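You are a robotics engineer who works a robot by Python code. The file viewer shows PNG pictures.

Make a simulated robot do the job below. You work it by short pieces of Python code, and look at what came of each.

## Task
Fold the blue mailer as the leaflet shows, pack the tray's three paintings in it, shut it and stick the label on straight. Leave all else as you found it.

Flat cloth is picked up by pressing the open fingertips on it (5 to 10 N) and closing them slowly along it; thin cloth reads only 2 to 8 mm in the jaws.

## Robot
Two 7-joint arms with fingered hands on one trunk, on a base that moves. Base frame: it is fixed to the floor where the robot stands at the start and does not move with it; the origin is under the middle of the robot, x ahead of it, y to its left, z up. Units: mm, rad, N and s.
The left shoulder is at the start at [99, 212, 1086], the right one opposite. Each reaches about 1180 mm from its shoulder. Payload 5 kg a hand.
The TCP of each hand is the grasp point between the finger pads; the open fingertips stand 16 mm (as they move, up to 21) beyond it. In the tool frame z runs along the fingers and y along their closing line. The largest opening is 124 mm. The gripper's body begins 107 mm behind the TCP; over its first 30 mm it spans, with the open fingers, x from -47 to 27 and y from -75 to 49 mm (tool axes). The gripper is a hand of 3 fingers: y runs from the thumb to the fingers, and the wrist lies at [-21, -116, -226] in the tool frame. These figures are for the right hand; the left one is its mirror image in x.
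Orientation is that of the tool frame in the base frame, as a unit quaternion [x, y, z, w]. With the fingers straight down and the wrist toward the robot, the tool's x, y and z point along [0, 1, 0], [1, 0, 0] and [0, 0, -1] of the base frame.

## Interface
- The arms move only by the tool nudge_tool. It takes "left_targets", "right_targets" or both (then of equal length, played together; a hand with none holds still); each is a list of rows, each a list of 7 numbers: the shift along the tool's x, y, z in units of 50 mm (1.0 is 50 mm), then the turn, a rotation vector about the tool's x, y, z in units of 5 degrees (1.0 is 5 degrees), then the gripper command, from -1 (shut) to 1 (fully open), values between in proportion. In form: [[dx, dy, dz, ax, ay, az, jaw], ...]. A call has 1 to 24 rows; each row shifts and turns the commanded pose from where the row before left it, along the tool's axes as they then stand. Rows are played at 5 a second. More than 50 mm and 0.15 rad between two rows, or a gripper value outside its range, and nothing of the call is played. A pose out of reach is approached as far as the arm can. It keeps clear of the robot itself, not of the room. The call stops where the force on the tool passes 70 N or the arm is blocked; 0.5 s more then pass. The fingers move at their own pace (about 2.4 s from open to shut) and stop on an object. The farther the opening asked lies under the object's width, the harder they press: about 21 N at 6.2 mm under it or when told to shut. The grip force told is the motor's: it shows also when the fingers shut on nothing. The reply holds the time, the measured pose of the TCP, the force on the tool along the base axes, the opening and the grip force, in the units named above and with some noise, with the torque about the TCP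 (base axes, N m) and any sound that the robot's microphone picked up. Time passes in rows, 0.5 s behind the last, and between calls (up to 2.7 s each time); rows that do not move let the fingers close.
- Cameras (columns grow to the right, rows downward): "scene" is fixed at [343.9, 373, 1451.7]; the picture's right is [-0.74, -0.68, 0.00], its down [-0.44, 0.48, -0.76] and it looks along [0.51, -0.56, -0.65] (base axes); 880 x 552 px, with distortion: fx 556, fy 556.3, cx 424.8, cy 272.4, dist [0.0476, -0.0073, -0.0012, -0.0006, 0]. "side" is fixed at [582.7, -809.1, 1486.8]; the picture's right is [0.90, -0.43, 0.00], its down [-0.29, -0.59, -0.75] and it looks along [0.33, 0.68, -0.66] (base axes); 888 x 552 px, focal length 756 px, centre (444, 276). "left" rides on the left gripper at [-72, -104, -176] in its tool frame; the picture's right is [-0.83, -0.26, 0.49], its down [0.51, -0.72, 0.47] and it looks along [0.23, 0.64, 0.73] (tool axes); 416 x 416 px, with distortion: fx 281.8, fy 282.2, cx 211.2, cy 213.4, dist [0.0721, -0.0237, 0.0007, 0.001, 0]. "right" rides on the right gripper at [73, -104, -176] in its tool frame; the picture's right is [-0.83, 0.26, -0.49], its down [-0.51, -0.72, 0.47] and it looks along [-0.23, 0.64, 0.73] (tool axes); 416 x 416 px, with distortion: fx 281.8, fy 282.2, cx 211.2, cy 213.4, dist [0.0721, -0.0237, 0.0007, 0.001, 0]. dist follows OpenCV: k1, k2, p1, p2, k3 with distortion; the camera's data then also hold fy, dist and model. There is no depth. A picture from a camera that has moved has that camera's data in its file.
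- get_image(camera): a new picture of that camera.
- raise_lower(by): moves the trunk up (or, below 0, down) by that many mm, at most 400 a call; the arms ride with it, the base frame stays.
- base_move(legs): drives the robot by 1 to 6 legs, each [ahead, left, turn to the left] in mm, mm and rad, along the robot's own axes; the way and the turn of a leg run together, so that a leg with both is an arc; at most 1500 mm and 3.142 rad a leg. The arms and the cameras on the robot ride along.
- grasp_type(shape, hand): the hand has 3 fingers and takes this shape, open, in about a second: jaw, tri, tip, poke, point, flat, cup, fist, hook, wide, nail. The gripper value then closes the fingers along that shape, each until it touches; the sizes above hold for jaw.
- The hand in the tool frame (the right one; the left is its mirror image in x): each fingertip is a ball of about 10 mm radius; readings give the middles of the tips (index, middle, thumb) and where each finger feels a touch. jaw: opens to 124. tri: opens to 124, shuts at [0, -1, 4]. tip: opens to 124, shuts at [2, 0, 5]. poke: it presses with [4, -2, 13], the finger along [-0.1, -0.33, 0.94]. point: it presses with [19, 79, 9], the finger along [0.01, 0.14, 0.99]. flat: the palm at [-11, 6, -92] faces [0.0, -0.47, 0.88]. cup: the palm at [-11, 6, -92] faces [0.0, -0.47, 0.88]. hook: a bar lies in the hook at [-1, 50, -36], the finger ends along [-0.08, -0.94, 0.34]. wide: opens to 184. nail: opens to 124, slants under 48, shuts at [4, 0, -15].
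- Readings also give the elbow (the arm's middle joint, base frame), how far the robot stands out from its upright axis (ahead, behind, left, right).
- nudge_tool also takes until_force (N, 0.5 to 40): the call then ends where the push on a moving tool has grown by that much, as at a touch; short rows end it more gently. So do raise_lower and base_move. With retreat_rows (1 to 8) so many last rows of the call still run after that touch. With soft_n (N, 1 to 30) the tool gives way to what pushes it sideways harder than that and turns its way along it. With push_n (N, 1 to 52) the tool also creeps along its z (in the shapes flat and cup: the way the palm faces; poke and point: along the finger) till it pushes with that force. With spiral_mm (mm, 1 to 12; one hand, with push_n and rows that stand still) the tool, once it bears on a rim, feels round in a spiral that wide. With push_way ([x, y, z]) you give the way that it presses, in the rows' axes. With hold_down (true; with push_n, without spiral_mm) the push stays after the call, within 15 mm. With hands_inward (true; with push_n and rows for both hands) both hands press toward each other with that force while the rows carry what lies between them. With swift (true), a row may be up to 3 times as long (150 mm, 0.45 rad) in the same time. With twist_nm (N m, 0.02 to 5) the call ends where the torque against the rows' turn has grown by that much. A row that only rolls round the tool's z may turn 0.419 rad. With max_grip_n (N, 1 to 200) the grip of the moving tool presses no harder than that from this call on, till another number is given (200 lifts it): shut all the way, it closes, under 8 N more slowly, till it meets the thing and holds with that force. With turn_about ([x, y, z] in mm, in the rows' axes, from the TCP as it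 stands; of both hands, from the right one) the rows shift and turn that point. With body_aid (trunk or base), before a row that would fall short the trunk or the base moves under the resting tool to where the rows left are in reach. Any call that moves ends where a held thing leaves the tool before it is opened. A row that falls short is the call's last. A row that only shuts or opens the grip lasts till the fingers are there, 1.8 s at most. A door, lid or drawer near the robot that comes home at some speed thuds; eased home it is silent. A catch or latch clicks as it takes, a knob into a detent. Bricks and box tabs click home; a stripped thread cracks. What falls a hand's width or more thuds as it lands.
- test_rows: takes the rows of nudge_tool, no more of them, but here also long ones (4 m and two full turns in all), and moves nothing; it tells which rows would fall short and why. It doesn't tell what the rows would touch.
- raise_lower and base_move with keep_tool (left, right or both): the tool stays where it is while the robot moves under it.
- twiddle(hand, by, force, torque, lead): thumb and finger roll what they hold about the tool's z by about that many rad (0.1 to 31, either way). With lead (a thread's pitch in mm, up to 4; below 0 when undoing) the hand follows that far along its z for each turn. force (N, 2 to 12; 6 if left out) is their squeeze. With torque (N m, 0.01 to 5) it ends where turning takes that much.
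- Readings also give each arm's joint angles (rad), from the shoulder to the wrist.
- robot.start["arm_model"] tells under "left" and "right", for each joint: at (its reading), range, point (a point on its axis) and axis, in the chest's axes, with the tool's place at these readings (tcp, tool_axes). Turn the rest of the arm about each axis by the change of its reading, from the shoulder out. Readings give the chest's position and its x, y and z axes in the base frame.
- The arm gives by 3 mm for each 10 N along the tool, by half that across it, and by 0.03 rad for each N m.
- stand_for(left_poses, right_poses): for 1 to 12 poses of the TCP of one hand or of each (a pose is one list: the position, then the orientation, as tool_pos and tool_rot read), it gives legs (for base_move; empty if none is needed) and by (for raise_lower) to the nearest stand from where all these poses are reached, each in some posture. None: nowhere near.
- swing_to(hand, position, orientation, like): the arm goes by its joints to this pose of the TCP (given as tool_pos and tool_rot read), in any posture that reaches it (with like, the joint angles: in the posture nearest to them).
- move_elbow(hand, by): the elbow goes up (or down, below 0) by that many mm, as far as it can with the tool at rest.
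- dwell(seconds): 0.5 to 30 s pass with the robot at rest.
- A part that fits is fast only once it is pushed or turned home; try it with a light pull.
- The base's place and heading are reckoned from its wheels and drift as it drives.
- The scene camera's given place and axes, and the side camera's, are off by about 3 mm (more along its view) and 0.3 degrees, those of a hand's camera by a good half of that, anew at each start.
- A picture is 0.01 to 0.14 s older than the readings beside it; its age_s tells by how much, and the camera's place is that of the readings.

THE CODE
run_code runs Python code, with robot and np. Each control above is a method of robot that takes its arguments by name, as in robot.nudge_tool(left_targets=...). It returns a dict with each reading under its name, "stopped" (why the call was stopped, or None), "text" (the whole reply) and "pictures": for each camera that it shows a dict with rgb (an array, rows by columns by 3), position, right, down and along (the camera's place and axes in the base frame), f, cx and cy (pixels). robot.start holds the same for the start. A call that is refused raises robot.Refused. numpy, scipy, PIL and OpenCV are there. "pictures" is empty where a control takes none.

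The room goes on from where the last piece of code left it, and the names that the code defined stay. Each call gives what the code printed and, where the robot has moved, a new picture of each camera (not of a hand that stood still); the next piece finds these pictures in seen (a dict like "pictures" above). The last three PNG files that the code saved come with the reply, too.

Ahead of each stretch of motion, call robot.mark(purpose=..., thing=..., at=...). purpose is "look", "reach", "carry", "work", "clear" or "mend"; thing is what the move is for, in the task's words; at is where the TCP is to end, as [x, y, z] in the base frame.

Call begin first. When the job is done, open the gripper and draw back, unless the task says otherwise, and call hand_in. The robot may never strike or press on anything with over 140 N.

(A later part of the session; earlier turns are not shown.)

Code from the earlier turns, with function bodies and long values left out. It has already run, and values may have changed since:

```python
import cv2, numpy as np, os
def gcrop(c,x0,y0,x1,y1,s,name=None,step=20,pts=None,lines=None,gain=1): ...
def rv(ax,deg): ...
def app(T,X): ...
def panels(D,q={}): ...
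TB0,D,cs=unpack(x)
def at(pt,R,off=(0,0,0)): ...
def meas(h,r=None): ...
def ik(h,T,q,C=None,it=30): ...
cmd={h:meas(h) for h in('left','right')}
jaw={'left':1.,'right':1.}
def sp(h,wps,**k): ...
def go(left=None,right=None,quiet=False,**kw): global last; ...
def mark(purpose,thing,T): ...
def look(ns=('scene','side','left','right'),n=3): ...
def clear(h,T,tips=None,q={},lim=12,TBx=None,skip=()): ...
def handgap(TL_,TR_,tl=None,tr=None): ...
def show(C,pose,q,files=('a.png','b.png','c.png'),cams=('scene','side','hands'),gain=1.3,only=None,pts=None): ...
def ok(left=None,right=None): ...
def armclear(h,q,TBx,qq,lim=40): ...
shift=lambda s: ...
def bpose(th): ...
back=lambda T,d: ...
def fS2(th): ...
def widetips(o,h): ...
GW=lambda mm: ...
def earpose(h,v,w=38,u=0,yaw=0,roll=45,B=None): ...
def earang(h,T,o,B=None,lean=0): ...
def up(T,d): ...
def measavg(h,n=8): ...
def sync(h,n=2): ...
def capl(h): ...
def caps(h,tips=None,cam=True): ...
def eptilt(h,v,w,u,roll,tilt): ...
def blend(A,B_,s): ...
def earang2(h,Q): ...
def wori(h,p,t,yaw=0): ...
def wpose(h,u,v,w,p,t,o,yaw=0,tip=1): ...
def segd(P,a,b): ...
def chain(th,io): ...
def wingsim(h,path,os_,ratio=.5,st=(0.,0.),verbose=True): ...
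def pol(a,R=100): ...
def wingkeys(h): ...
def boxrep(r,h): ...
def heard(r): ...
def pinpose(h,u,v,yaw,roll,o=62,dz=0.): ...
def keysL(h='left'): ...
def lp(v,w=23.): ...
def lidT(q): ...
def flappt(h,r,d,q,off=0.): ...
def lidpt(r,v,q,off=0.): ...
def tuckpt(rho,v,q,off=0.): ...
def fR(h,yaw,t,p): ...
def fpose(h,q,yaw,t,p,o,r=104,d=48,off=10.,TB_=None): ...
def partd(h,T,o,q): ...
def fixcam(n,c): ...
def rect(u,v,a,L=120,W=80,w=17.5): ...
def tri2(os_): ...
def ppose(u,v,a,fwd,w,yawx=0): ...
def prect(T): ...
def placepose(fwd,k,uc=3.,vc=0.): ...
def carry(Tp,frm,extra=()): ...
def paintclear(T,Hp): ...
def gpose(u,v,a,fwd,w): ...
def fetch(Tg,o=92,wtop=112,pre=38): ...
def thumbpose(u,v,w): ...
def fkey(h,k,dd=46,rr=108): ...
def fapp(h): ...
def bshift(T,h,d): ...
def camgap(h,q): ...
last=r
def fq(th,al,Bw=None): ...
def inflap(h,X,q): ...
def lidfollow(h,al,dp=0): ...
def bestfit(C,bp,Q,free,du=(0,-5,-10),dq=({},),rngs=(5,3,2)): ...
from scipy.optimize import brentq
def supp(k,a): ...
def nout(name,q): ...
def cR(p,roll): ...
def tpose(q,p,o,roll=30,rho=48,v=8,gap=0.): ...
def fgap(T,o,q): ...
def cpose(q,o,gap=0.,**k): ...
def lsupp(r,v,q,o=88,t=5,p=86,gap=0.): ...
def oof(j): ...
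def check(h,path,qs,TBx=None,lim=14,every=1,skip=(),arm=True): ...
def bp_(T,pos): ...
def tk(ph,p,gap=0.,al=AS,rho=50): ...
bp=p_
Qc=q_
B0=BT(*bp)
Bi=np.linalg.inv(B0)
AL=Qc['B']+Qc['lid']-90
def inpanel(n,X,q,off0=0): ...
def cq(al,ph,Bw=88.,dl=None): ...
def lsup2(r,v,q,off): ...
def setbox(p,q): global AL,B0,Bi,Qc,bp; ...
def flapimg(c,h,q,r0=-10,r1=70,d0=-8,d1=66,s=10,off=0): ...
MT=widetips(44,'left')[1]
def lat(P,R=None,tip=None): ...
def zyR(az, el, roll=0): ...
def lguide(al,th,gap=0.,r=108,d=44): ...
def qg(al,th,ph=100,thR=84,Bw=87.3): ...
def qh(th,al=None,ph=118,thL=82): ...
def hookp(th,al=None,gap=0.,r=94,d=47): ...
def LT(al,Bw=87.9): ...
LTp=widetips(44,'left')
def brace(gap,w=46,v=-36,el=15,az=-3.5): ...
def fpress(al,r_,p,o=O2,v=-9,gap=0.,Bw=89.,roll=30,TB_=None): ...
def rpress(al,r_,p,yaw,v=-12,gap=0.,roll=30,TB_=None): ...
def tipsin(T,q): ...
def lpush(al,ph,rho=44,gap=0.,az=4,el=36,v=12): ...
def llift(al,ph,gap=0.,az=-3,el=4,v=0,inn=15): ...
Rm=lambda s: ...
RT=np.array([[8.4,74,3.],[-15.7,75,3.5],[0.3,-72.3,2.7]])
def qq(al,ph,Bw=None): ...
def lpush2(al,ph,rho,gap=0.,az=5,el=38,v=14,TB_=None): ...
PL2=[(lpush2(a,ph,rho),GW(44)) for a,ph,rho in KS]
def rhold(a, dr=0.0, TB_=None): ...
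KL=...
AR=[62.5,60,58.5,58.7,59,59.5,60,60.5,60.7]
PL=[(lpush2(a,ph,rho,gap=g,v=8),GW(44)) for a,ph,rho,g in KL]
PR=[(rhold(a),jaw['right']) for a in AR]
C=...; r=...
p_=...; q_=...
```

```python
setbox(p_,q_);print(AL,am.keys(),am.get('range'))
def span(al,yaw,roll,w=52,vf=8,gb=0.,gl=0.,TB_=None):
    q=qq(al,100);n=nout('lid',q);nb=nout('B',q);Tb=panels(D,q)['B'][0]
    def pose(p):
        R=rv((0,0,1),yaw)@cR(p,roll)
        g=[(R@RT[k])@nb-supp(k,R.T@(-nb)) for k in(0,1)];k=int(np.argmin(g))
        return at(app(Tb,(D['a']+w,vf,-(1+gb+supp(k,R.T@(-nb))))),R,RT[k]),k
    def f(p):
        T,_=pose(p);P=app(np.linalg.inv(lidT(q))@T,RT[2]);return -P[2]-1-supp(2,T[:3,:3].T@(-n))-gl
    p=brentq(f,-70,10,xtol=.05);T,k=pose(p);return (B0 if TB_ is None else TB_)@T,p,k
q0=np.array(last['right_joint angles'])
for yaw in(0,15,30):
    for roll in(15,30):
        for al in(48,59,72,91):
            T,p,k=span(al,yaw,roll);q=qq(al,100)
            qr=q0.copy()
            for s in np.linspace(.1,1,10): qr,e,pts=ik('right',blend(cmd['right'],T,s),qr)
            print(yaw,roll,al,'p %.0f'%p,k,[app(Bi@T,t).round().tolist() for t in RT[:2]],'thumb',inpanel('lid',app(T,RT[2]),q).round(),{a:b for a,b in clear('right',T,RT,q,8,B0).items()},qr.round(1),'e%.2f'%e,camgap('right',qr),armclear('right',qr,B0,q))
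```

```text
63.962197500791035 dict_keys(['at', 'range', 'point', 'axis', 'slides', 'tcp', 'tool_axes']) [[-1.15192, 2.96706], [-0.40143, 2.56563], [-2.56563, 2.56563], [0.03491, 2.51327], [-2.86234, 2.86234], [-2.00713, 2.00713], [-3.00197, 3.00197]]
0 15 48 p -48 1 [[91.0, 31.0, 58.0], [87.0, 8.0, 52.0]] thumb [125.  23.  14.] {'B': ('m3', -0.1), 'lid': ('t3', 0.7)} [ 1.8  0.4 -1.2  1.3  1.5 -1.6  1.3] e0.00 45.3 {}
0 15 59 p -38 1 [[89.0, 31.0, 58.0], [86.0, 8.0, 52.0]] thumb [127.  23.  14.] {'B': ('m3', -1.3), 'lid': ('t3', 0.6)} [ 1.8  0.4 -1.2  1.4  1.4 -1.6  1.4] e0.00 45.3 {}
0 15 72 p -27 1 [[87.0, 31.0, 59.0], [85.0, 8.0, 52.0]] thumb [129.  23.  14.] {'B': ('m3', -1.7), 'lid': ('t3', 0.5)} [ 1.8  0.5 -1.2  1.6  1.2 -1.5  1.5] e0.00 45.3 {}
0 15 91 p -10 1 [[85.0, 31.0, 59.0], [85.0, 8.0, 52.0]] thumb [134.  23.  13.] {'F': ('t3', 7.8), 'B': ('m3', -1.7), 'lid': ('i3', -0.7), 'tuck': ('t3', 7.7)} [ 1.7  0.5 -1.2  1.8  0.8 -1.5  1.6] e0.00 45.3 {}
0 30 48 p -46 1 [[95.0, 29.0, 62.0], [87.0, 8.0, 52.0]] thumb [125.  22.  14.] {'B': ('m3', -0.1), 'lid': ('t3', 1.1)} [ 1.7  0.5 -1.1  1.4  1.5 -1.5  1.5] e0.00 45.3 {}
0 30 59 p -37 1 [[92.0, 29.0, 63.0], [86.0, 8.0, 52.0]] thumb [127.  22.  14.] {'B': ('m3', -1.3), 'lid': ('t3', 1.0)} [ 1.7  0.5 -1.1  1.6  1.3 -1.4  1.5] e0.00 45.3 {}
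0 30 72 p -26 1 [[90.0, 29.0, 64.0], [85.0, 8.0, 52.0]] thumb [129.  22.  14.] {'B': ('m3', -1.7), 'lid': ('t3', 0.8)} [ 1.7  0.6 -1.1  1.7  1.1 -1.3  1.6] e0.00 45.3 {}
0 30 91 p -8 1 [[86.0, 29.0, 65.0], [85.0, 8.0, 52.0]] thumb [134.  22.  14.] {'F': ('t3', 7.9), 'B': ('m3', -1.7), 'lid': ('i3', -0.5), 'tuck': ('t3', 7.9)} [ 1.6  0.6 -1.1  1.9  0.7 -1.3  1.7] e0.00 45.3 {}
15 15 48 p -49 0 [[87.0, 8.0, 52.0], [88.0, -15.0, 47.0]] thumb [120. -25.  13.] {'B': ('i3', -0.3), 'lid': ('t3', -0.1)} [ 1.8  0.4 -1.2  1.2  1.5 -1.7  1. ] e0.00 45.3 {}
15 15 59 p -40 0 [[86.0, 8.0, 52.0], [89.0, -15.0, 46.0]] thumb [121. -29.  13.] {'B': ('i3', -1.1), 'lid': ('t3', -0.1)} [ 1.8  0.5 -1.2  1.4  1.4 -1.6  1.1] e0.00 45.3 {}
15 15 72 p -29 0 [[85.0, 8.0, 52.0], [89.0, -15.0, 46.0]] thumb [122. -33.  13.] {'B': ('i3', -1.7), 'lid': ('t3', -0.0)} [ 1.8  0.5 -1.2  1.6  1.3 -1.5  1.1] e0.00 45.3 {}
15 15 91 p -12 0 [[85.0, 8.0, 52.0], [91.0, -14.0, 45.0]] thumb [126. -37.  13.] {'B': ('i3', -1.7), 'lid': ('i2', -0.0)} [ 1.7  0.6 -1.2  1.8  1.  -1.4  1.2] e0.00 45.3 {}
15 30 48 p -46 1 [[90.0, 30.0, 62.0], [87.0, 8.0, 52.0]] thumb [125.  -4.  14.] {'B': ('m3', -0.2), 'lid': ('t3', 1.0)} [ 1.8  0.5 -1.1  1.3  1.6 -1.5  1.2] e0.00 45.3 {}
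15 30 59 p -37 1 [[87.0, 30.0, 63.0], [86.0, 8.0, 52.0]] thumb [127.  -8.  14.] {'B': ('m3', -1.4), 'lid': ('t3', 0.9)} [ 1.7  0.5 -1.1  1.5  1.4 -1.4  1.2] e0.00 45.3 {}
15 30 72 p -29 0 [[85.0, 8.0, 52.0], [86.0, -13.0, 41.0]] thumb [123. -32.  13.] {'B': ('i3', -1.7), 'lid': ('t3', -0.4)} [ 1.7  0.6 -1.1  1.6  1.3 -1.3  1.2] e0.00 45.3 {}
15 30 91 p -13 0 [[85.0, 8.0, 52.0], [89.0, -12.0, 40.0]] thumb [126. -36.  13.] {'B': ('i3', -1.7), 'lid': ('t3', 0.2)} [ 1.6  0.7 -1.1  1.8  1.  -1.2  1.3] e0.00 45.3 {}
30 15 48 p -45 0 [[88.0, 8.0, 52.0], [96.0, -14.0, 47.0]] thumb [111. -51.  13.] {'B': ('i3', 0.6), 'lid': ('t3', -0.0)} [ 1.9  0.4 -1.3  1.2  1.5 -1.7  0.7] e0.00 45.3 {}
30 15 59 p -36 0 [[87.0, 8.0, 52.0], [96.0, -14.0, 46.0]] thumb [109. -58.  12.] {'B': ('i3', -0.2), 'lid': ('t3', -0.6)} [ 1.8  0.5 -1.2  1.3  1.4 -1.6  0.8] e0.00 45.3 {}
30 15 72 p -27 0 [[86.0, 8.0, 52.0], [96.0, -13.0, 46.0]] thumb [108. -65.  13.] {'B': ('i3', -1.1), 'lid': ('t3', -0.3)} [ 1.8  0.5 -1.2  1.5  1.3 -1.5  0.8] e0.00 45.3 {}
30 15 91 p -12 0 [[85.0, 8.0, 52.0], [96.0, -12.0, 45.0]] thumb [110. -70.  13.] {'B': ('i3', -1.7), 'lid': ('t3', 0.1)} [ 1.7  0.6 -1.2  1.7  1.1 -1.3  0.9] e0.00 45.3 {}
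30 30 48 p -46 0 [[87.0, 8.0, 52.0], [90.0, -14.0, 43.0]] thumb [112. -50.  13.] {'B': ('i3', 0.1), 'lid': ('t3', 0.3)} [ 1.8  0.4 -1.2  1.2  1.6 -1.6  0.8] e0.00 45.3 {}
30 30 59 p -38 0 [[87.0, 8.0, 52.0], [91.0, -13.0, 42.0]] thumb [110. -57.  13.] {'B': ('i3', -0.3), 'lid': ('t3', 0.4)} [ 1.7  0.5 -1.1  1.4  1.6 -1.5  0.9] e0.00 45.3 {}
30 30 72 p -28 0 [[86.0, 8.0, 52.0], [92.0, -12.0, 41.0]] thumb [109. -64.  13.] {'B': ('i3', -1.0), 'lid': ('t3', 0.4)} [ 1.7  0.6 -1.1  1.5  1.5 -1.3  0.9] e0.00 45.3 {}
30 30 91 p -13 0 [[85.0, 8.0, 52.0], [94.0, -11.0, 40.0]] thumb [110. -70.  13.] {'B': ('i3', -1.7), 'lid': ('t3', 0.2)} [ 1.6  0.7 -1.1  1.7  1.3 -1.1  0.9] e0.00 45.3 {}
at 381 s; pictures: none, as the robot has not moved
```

```python
def span(al,yaw=14,roll=30,w=44,vf=-8,gb=0.,gl=0.,TB_=None):
    q=qq(al,100);n=nout('lid',q);nb=nout('B',q);Tb=panels(D,q)['B'][0]
    def pose(p):
        R=rv((0,0,1),yaw)@cR(p,roll)
        off=max(supp(k,R.T@(-nb))-(R@(RT[k]-RT[1]))@nb for k in(0,1))
        return at(app(Tb,(D['a']+w,vf,-(1+gb+off))),R,RT[1])
    def f(p):
        T=pose(p);P=app(np.linalg.inv(lidT(q))@T,RT[2]);return -P[2]-1-supp(2,T[:3,:3].T@(-n))-gl
    p=brentq(f,-70,10,xtol=.05);return (B0 if TB_ is None else TB_)@pose(p),p
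print([inpanel('tuck',app(cmd['left'],t),Qc) for t in LTp],[app(Bi@cmd['right'],t).round() for t in RT])
HL=lpush2(60,63,33,v=0);print([app(Bi@HL,t).round() for t in LTp])
S0,p0=span(59,gb=9,gl=8);print(p0,[app(Bi@S0,t).round() for t in RT])
A_=cmd['right'].copy();Rm=lambda s:blend(A_,S0,s)[:3,:3]
def rat(P,R): return at(app(B0,P),R,RT[1])
P0=app(Bi@A_,RT[1])
wps=[(rat(P0+[8,0,10],Rm(.06)),None),(rat((40,-10,122),Rm(.5)),None),(rat((92,-9,92),Rm(.9)),None),(rat((101,-8,62),Rm(1)),None),(S0,None)]
PR=sp('right',wps,step=30,off=RT[1])
PL=[(blend(cmd['left'],HL,s),GW(44)) for s in(.35,.75,1)]
PR=[(cmd['right'],jaw['right'])]*2+PR
qr=np.array(last['right_joint angles'])
for i,(T,j) in enumerate(PR):
    qr,e,pts=ik('right',T,qr);print(i,[app(Bi@T,t).round().tolist() for t in RT[1:]],clear('right',T,RT,qq(59,63),16,B0),handgap(PL[min(i,2)][0],T,LTp,RT),camgap('right',qr),armclear('right',qr,B0,Qc),qr.round(1))
print(ok(PL,PR))
```

```text
[array([62.1,  3.1, 11.4]), array([37.2,  5.3, 10.4]), array([58.3, 67.1, 19.8])] [array([-39.,  10., 145.]), array([-26.,  -6., 132.]), array([-144.,  -89.,  166.])]
[array([-109.,   -1.,  126.]), array([-94.,   0., 145.]), array([-111.,   63.,  134.])]
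-40.858143834719534 [array([98., 14., 55.]), array([95., -8., 44.]), array([-11., -21., 147.])]
0 [[-26.0, -6.0, 132.0], [-144.0, -89.0, 166.0]] {'lid': ('m3', -11.2), 'tuck': ('i3', 3.4)} ('m3', 'i3', 36) 45.3 {} [ 1.6  0.8 -1.1  2.   1.3 -1.2  0.9]
1 [[-26.0, -6.0, 132.0], [-144.0, -89.0, 166.0]] {'lid': ('m3', -11.2), 'tuck': ('i3', 3.4)} ('m3', 'i3', 34) 45.3 {} [ 1.6  0.8 -1.1  2.   1.3 -1.2  0.9]
2 [[-19.0, -6.0, 142.0], [-138.0, -85.0, 181.0]] {'lid': ('m3', 1.2), 'tuck': ('i3', 12.2)} ('m1', 't3', 29) 45.3 {} [ 1.7  0.8 -1.1  2.   1.4 -1.2  1. ]
3 [[0.0, -7.0, 138.0], [-120.0, -76.0, 189.0]] {'lid': ('m3', 8.0)} ('m1', 't3', 22) 45.3 {} [ 1.7  0.7 -1.1  1.9  1.4 -1.3  1. ]
4 [[23.0, -9.0, 130.0], [-98.0, -67.0, 192.0]] {'lid': ('m3', 12.0)} ('m1', 't3', 25) 45.3 {} [ 1.7  0.7 -1.1  1.8  1.4 -1.3  1.1]
5 [[45.0, -10.0, 120.0], [-75.0, -57.0, 194.0]] {'lid': ('m3', 15.0)} ('m2', 't3', 37) 45.3 {} [ 1.7  0.7 -1.1  1.7  1.5 -1.4  1.1]
6 [[68.0, -10.0, 110.0], [-48.0, -45.0, 195.0]] {} ('m2', 't3', 53) 45.3 {} [ 1.8  0.6 -1.1  1.6  1.5 -1.4  1.1]
7 [[88.0, -9.0, 97.0], [-24.0, -33.0, 191.0]] {} ('m3', 't3', 68) 45.3 {} [ 1.8  0.6 -1.1  1.5  1.5 -1.5  1.2]
8 [[99.0, -8.0, 74.0], [-8.0, -24.0, 175.0]] {'B': ('m3', 12.8), 'lid': ('m3', 12.8)} ('m3', 't3', 71) 45.3 {} [ 1.8  0.5 -1.1  1.4  1.5 -1.5  1.2]
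9 [[100.0, -8.0, 54.0], [-6.0, -20.0, 157.0]] {'B': ('m3', 12.5)} ('m3', 't3', 68) 45.3 {} [ 1.8  0.5 -1.1  1.4  1.5 -1.5  1.2]
10 [[95.0, -8.0, 44.0], [-11.0, -21.0, 147.0]] {'B': ('m3', 8.1), 'lid': ('t3', 8.6)} ('m3', 't3', 63) 45.3 {} [ 1.7  0.5 -1.1  1.4  1.5 -1.4  1.2]
True
at 381 s; pictures: scene, side
```

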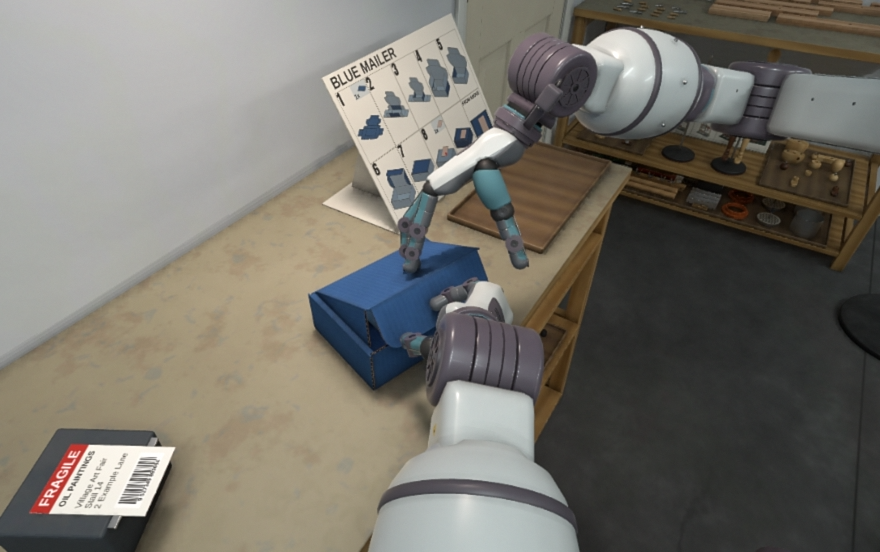

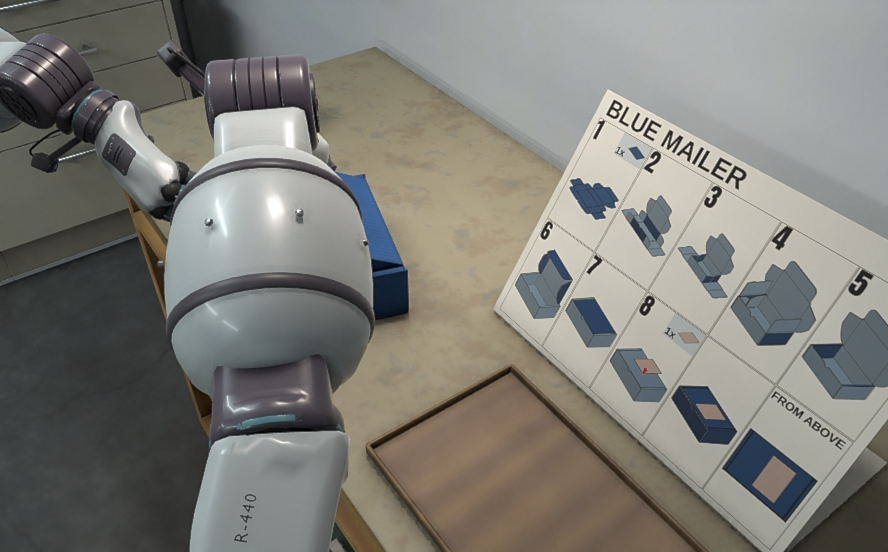

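```python
mark('reach','back wall and lid of the mailer',PR[-1][0])
r=go(left=PL,right=PR[1:],quiet=True)
for h in('left','right'): boxrep(r,h)
print(r['right_fingertips'])
C=look()
p_,q_=bestfit(C,bp,qq(58,64),['B','lid','tuck'],du=(0,3,-3),dq=({},{'lid':3,'tuck':-3},{'lid':-4,'tuck':4},{'lid':-4,'tuck':-4}),rngs=(4,3,2,1.5))
show(C,p_,q_,files=('a.png','c.png'),cams=('scene','hands'))
```

```text
383.2 left None open 45.0 0.0 F [-0.4  0.3  0.4] Tq [-0.05 -0.02 -0.01] tcp [-109.8   30.8  136.9]
   tips [[-108.2, -0.5, 128.1], [-94.0, 0.3, 146.5], [-109.6, 63.1, 134.6]] touch [[-102.5, -2.0, 116.5], None, None]
383.2 right None open 125.3 0.1 F [-0.4  0.5  1.2] Tq [-0.    0.01  0.02] tcp [ 45.2  -9.5 101.3]
   tips [[97.2, 13.2, 54.9], [93.1, -9.4, 44.2], [-8.8, -22.0, 146.7]] touch []
[[9.1, 72.7, 3.4], [-16.2, 72.6, 5.2], [-0.3, -71.6, 2.1]]
pose [ -6.3  -15.73 -17.29] {'B': (90.4, 32), 'lid': (60.3, 69), 'tuck': (61.7, 25)} n 353 med 0.11 [353, 348, 344, 340, 331, 331, 303, 281, 275, 266, 217, 214]
at 383 s; pictures: scene, right, left, side, a.png, c.png
```

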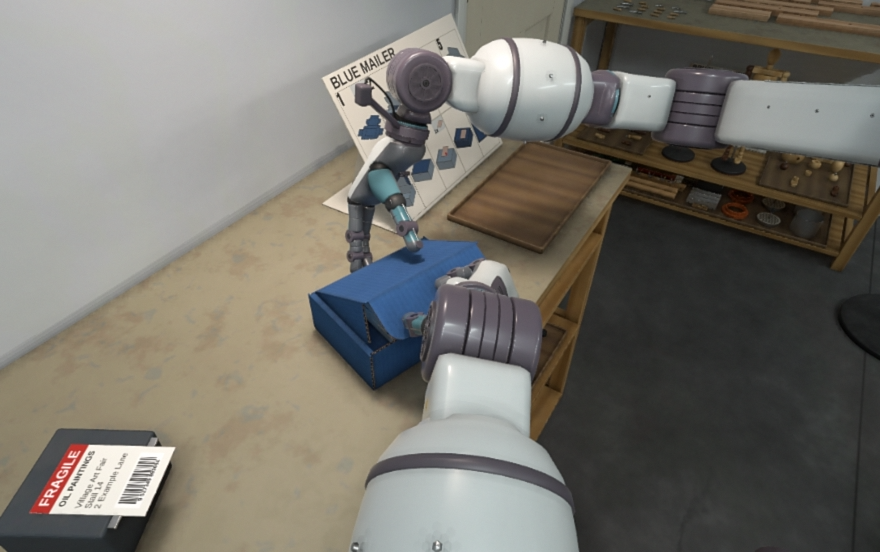

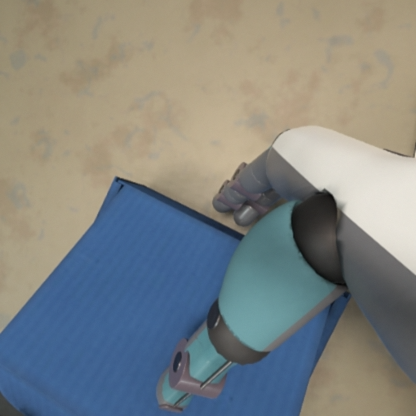

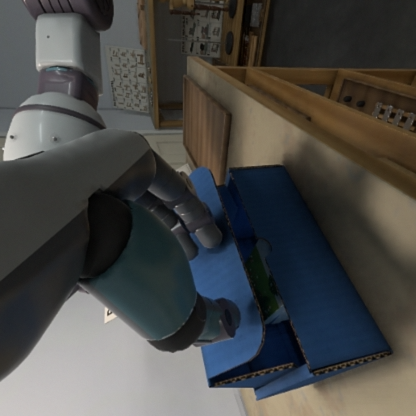

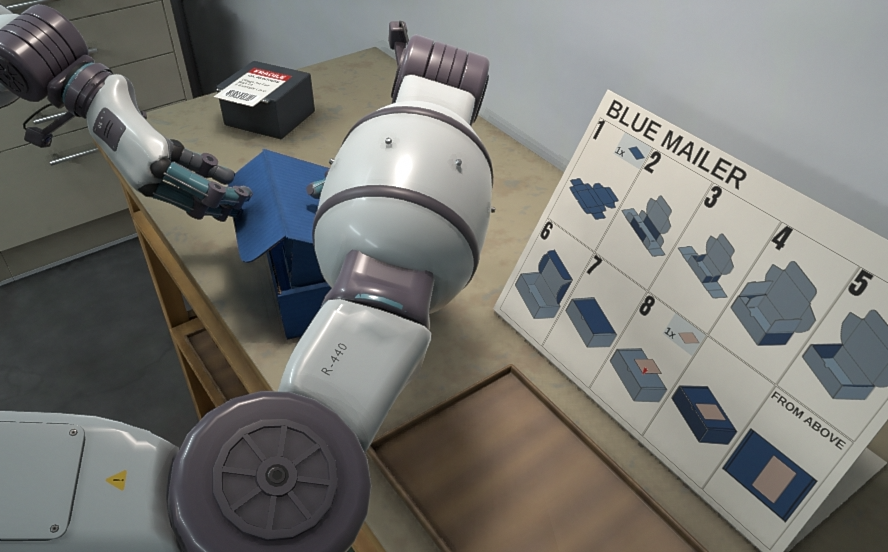

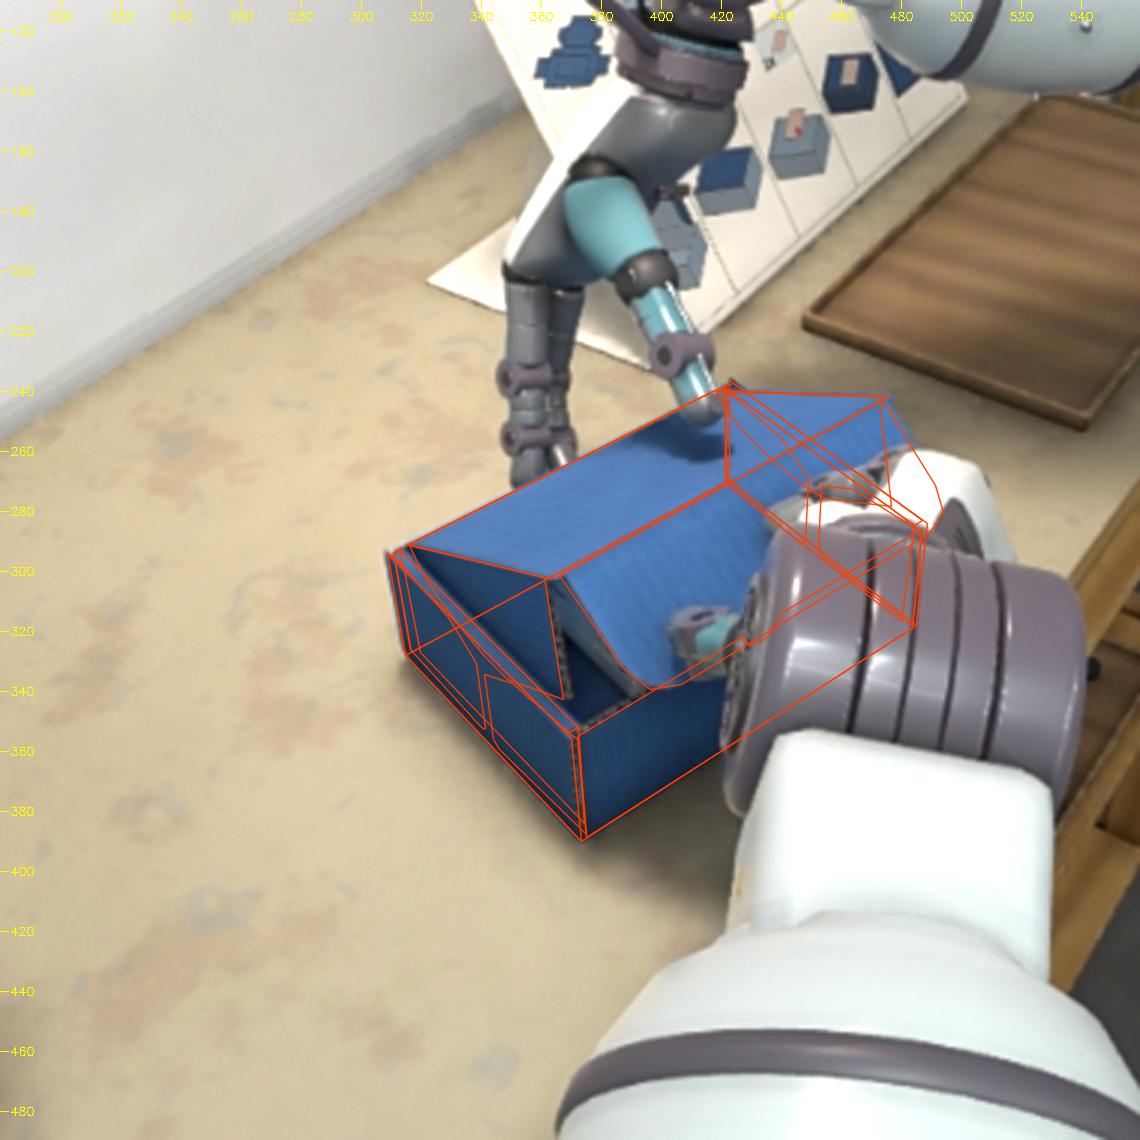

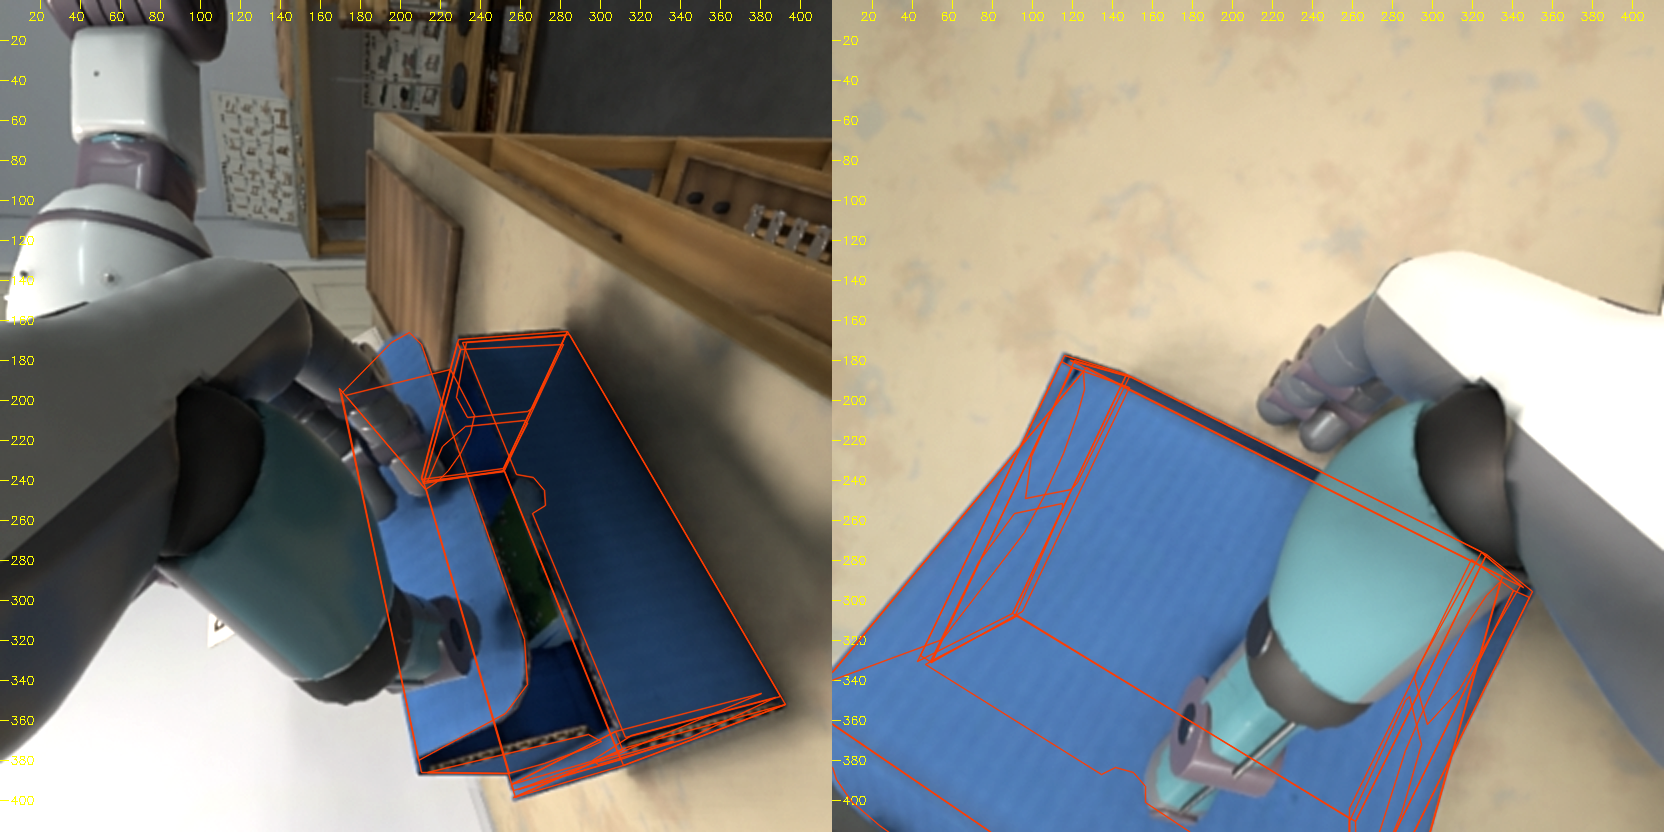

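```python
setbox(p_,q_);print(AL,[inpanel('tuck',app(cmd['left'],t),Qc) for t in LTp])
RT=np.array(last['right_fingertips'])
S1,p1=span(59.5,gb=-.5,gl=0);print(p1)
PR=[(blend(cmd['right'],S1,s),jaw['right']) for s in(.45,.85,1)]
KL=[(60.5,62,35,0),(60,65,36,0),(59.7,72,37,0),(59.5,80,38,0),(59.5,88,39,-.5),(59.5,95,39,-1),(59.3,101,39,-1.5),(59.2,105,39,-2),(59.2,107,39,-2.5)]
PL=[(lpush2(a,ph,rho,gap=g,v=1),GW(44)) for a,ph,rho,g in KL]
for (TL,_),(a,ph,_,_) in zip(PL,KL):
    q=qq(a,ph);print(app(Bi@TL,MT).round(),tuckpt(D['tk'],0,q).round(),clear('left',TL,LTp,q,10,B0),handgap(TL,S1,LTp,RT))
if ok(PL,PR):
    mark('work','tuck flap of the lid',PL[-1][0])
    r=go(left=PL,right=PR,quiet=True)
    for h in('left','right'): boxrep(r,h)
    heard(r)
    C=look()
    p_,q_=bestfit(C,bp,qq(60,104),['B','lid','tuck'],du=(0,3),dq=({},{'lid':2,'tuck':-6},{'lid':-2,'tuck':4},{'lid':4,'tuck':-12}),rngs=(4,3,2,1.5))
    show(C,p_,q_,files=('a.png','c.png'),cams=('scene','hands'))
```

```text
60.746329971209974 [array([54.9, -0.4, 13.3]), array([31.2,  1.1, 21.2]), array([51.9, 63.8, 20.9])]
-38.89556344730386
[-95.   1. 144.] [-109.    0.  109.] {'tuck': ('i3', 1.6)} ('m3', 't3', 57)
[-94.   1. 141.] [-107.    0.  108.] {'tuck': ('i3', 1.5)} ('m3', 't3', 56)
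[-92.   1. 134.] [-102.    0.  103.] {'tuck': ('i3', 1.2)} ('m3', 't3', 54)
[-87.   1. 126.] [-95.   0.  97.] {'tuck': ('i3', 0.6)} ('m3', 't3', 51)
[-84.   1. 120.] [-88.   0.  92.] {'tuck': ('m3', 0.3)} ('m3', 't3', 50)
[-80.   1. 117.] [-81.   0.  88.] {'tuck': ('m3', 0.2)} ('m3', 't3', 48)
[-77.   1. 114.] [-75.   0.  86.] {'tuck': ('m3', -0.0)} ('m3', 't3', 45)
[-74.   1. 113.] [-70.   0.  85.] {'tuck': ('m3', -0.4)} ('m3', 't3', 44)
[-72.   1. 112.] [-68.   0.  84.] {'tuck': ('m3', -0.9)} ('m3', 't3', 43)
385.5 left None open 45.0 0.1 F [-5.2  0.9  1.7] Tq [-0.1  -0.1  -0.08] tcp [-89.3  33.3 103.9]
   tips [[-87.5, 1.1, 95.0], [-74.7, 4.2, 113.1], [-88.8, 65.5, 101.7]] touch [None, [-62.0, 8.4, 111.0], None]
385.5 right None open 125.2 0.0 F [ 4.  -0.3  1.2] Tq [-0.01 -0.16 -0.03] tcp [ 39.2  -9.8 101.1]
   tips [[93.2, 13.0, 57.0], [90.2, -8.5, 46.0], [-18.4, -21.7, 145.0]] touch [None, [82.5, -8.4, 46.2], None]
EXTRA ["left joints allow a turn about the tool's z of: [3.84, -4.014]", "right joints allow a turn about the tool's z of: [1.745, -2.443]"]
pose [ -0.95 -16.77 -18.33] {'B': (91.1, 22), 'lid': (61.5, 73), 'tuck': (99.5, 25)} n 335 med 0.13 [335, 335, 333, 327, 325, 319, 307, 292]
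at 385 s; pictures: scene, right, left, side, a.png, c.png
```

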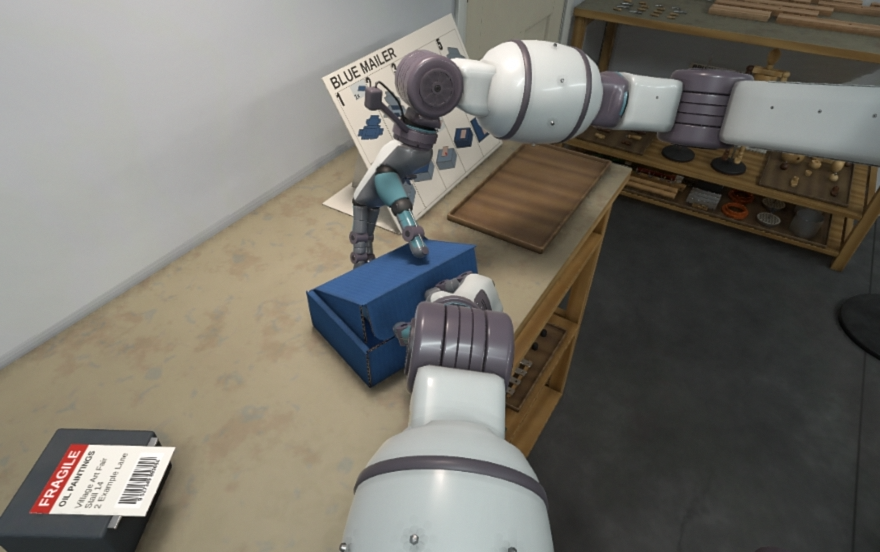

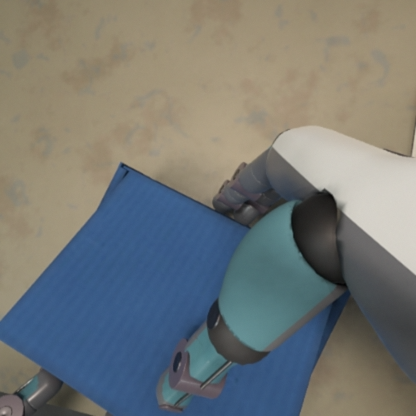

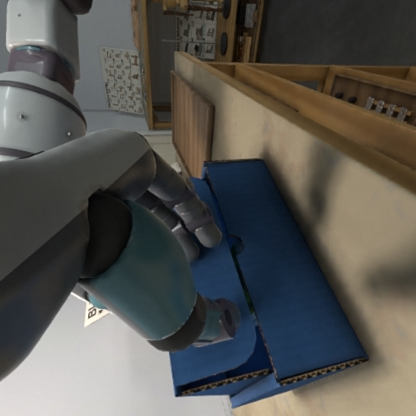

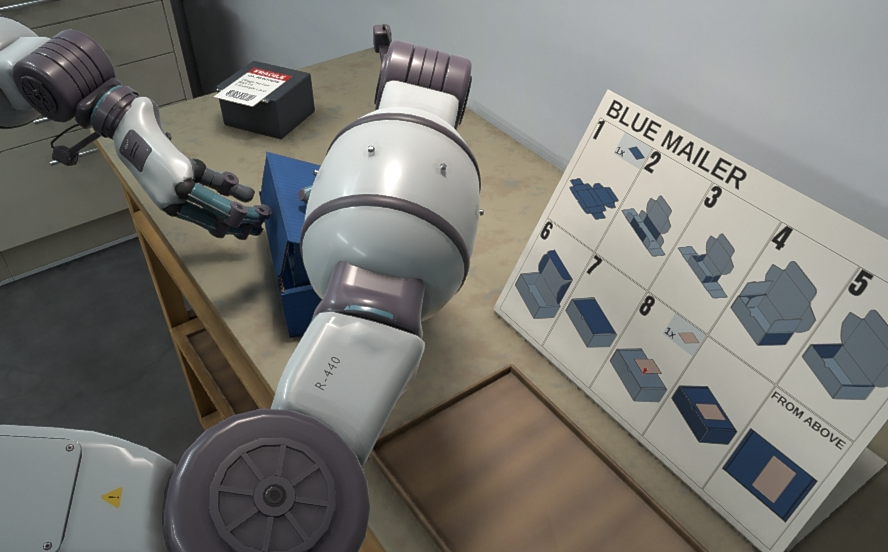

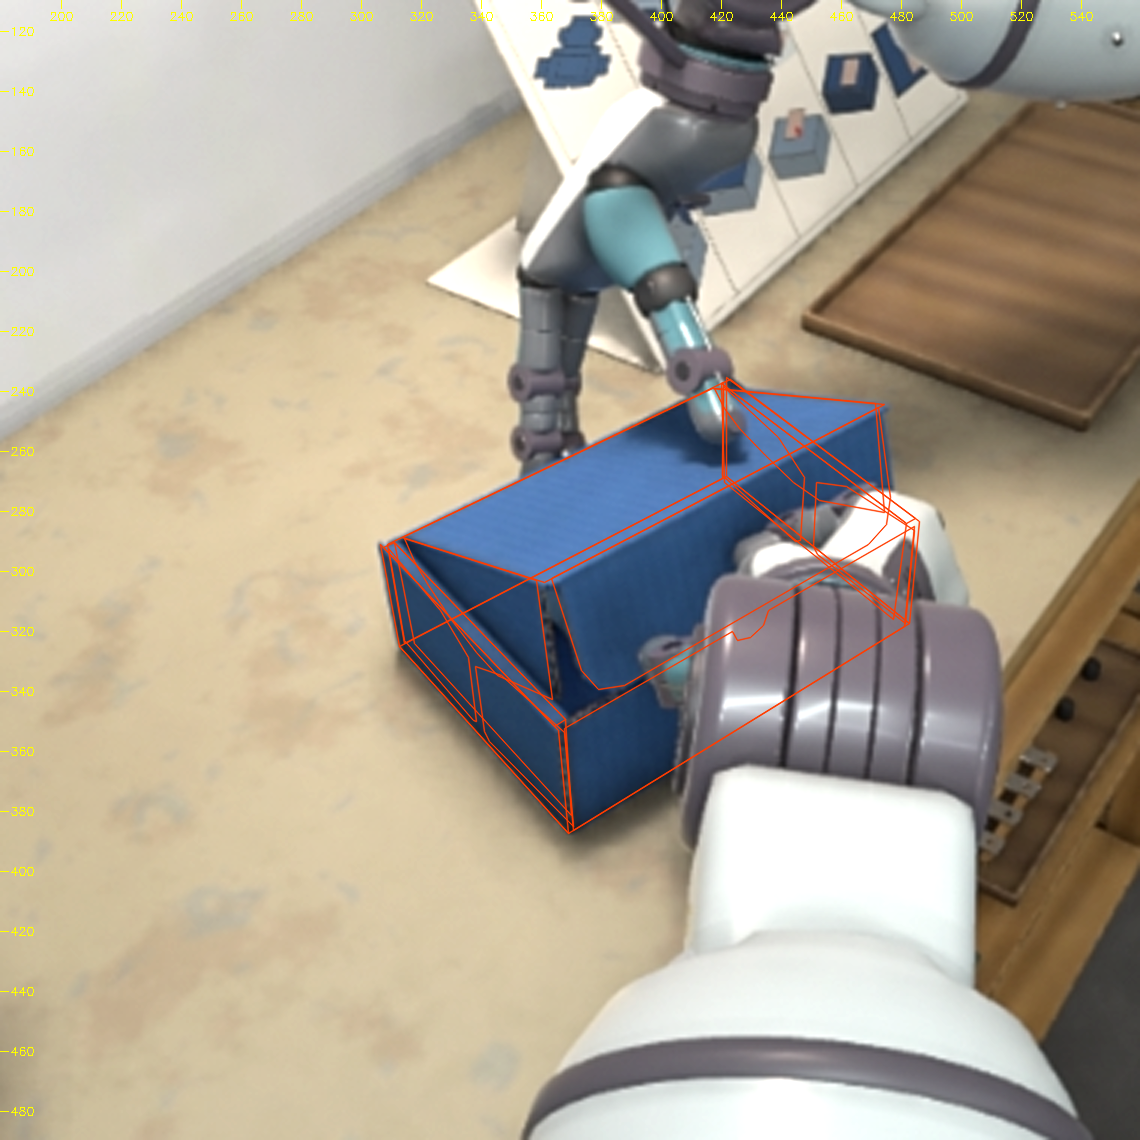

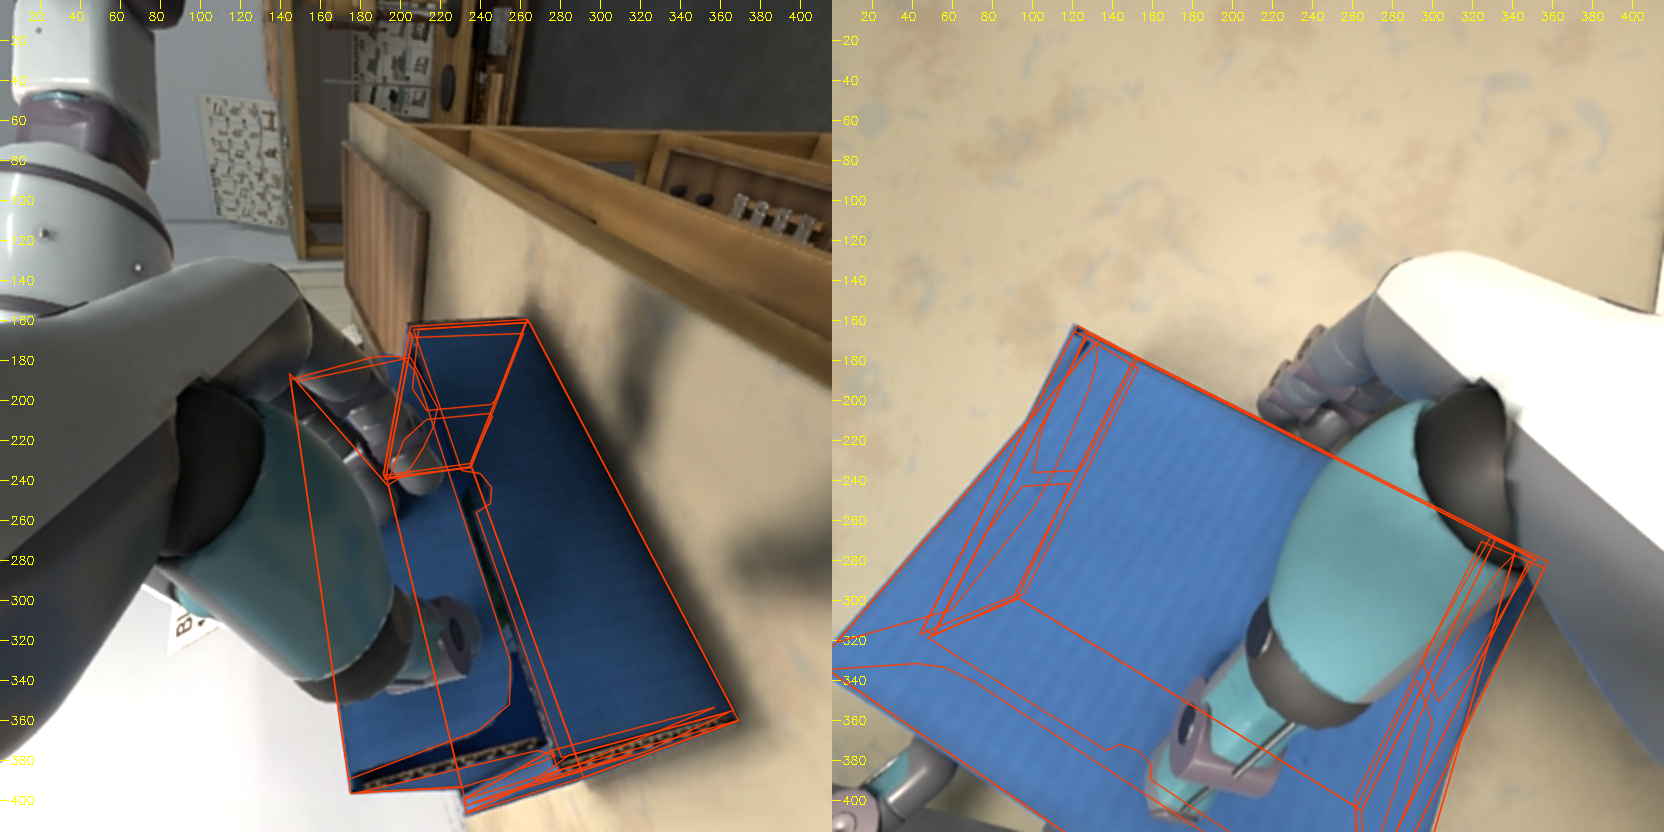

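```python
p_,q_=bestfit(C,p_,{**q_,'F':91.5},['B','F','lid','tuck'],du=(0,),rngs=(3,2,1.5))
setbox(p_,q_);print(AL,tuckpt(D['tk'],0,Qc).round(1),[inpanel('tuck',app(meas('left'),t),Qc) for t in last['left_fingertips']])
ub=B0[:3,0]
PL=[(up(cmd['left'],ub*d+np.array([0,0,.08*d])),GW(44)) for d in(2.5,5,6.5)]
mark('work','tuck flap of the lid',PL[-1][0])
r=go(left=PL,quiet=True)
for h in('left','right'): boxrep(r,h)
C=look()
p_,q_=bestfit(C,bp,qq(AL,107),['B','F','lid','tuck'],du=(0,2),dq=({},{'lid':1,'tuck':-4},{'lid':-1,'tuck':3}),rngs=(3,2,1.5))
print(tuckpt(D['tk'],0,q_).round(1))
show(C,p_,q_,files=('a.png','c.png'),cams=('scene','hands'))
gcrop(C['side'],235,215,335,335,10,'b.png',gain=2.2,step=10)
```

```text
pose [ -0.88 -16.82 -18.3 ] {'B': (91.0, 21), 'F': (90.4, 70), 'lid': (61.6, 73), 'tuck': (99.4, 26)} n 333 med 0.13 [333]
62.65536247939866 [-77.9   0.   77.5] [array([53.3, -1.1, 19.8]), array([32.2,  2.3, 13.2]), array([47.7, 63.2, 24.2])]
386.4 left None open 45.2 0.2 F [-5.7  1.2  2.4] Tq [-0.04 -0.12 -0.17] tcp [-90.6  28.3 105. ]
   tips [[-88.3, -3.9, 96.1], [-75.1, -2.1, 114.0], [-90.6, 60.5, 102.8]] touch [None, [-62.3, 2.2, 111.8], None]
386.4 right None open 126.1 0.1 F [ 5.1 -0.6 -0.1] Tq [-0.04 -0.23 -0.02] tcp [ 34.2 -10.2 100.3]
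   tips [[87.8, 13.5, 56.2], [85.2, -8.2, 46.9], [-23.1, -23.1, 144.2]] touch [None, [78.4, -8.5, 45.7], None]
pose [ -0.06 -17.77 -17.66] {'B': (90.5, 49), 'F': (89.8, 48), 'lid': (62.2, 77), 'tuck': (104.6, 22)} n 325 med 0.12 [325, 313, 302, 298, 288, 277]
[-71.5   0.   75.7]
at 387 s; pictures: scene, left, side, a.png, c.png, b.png
```

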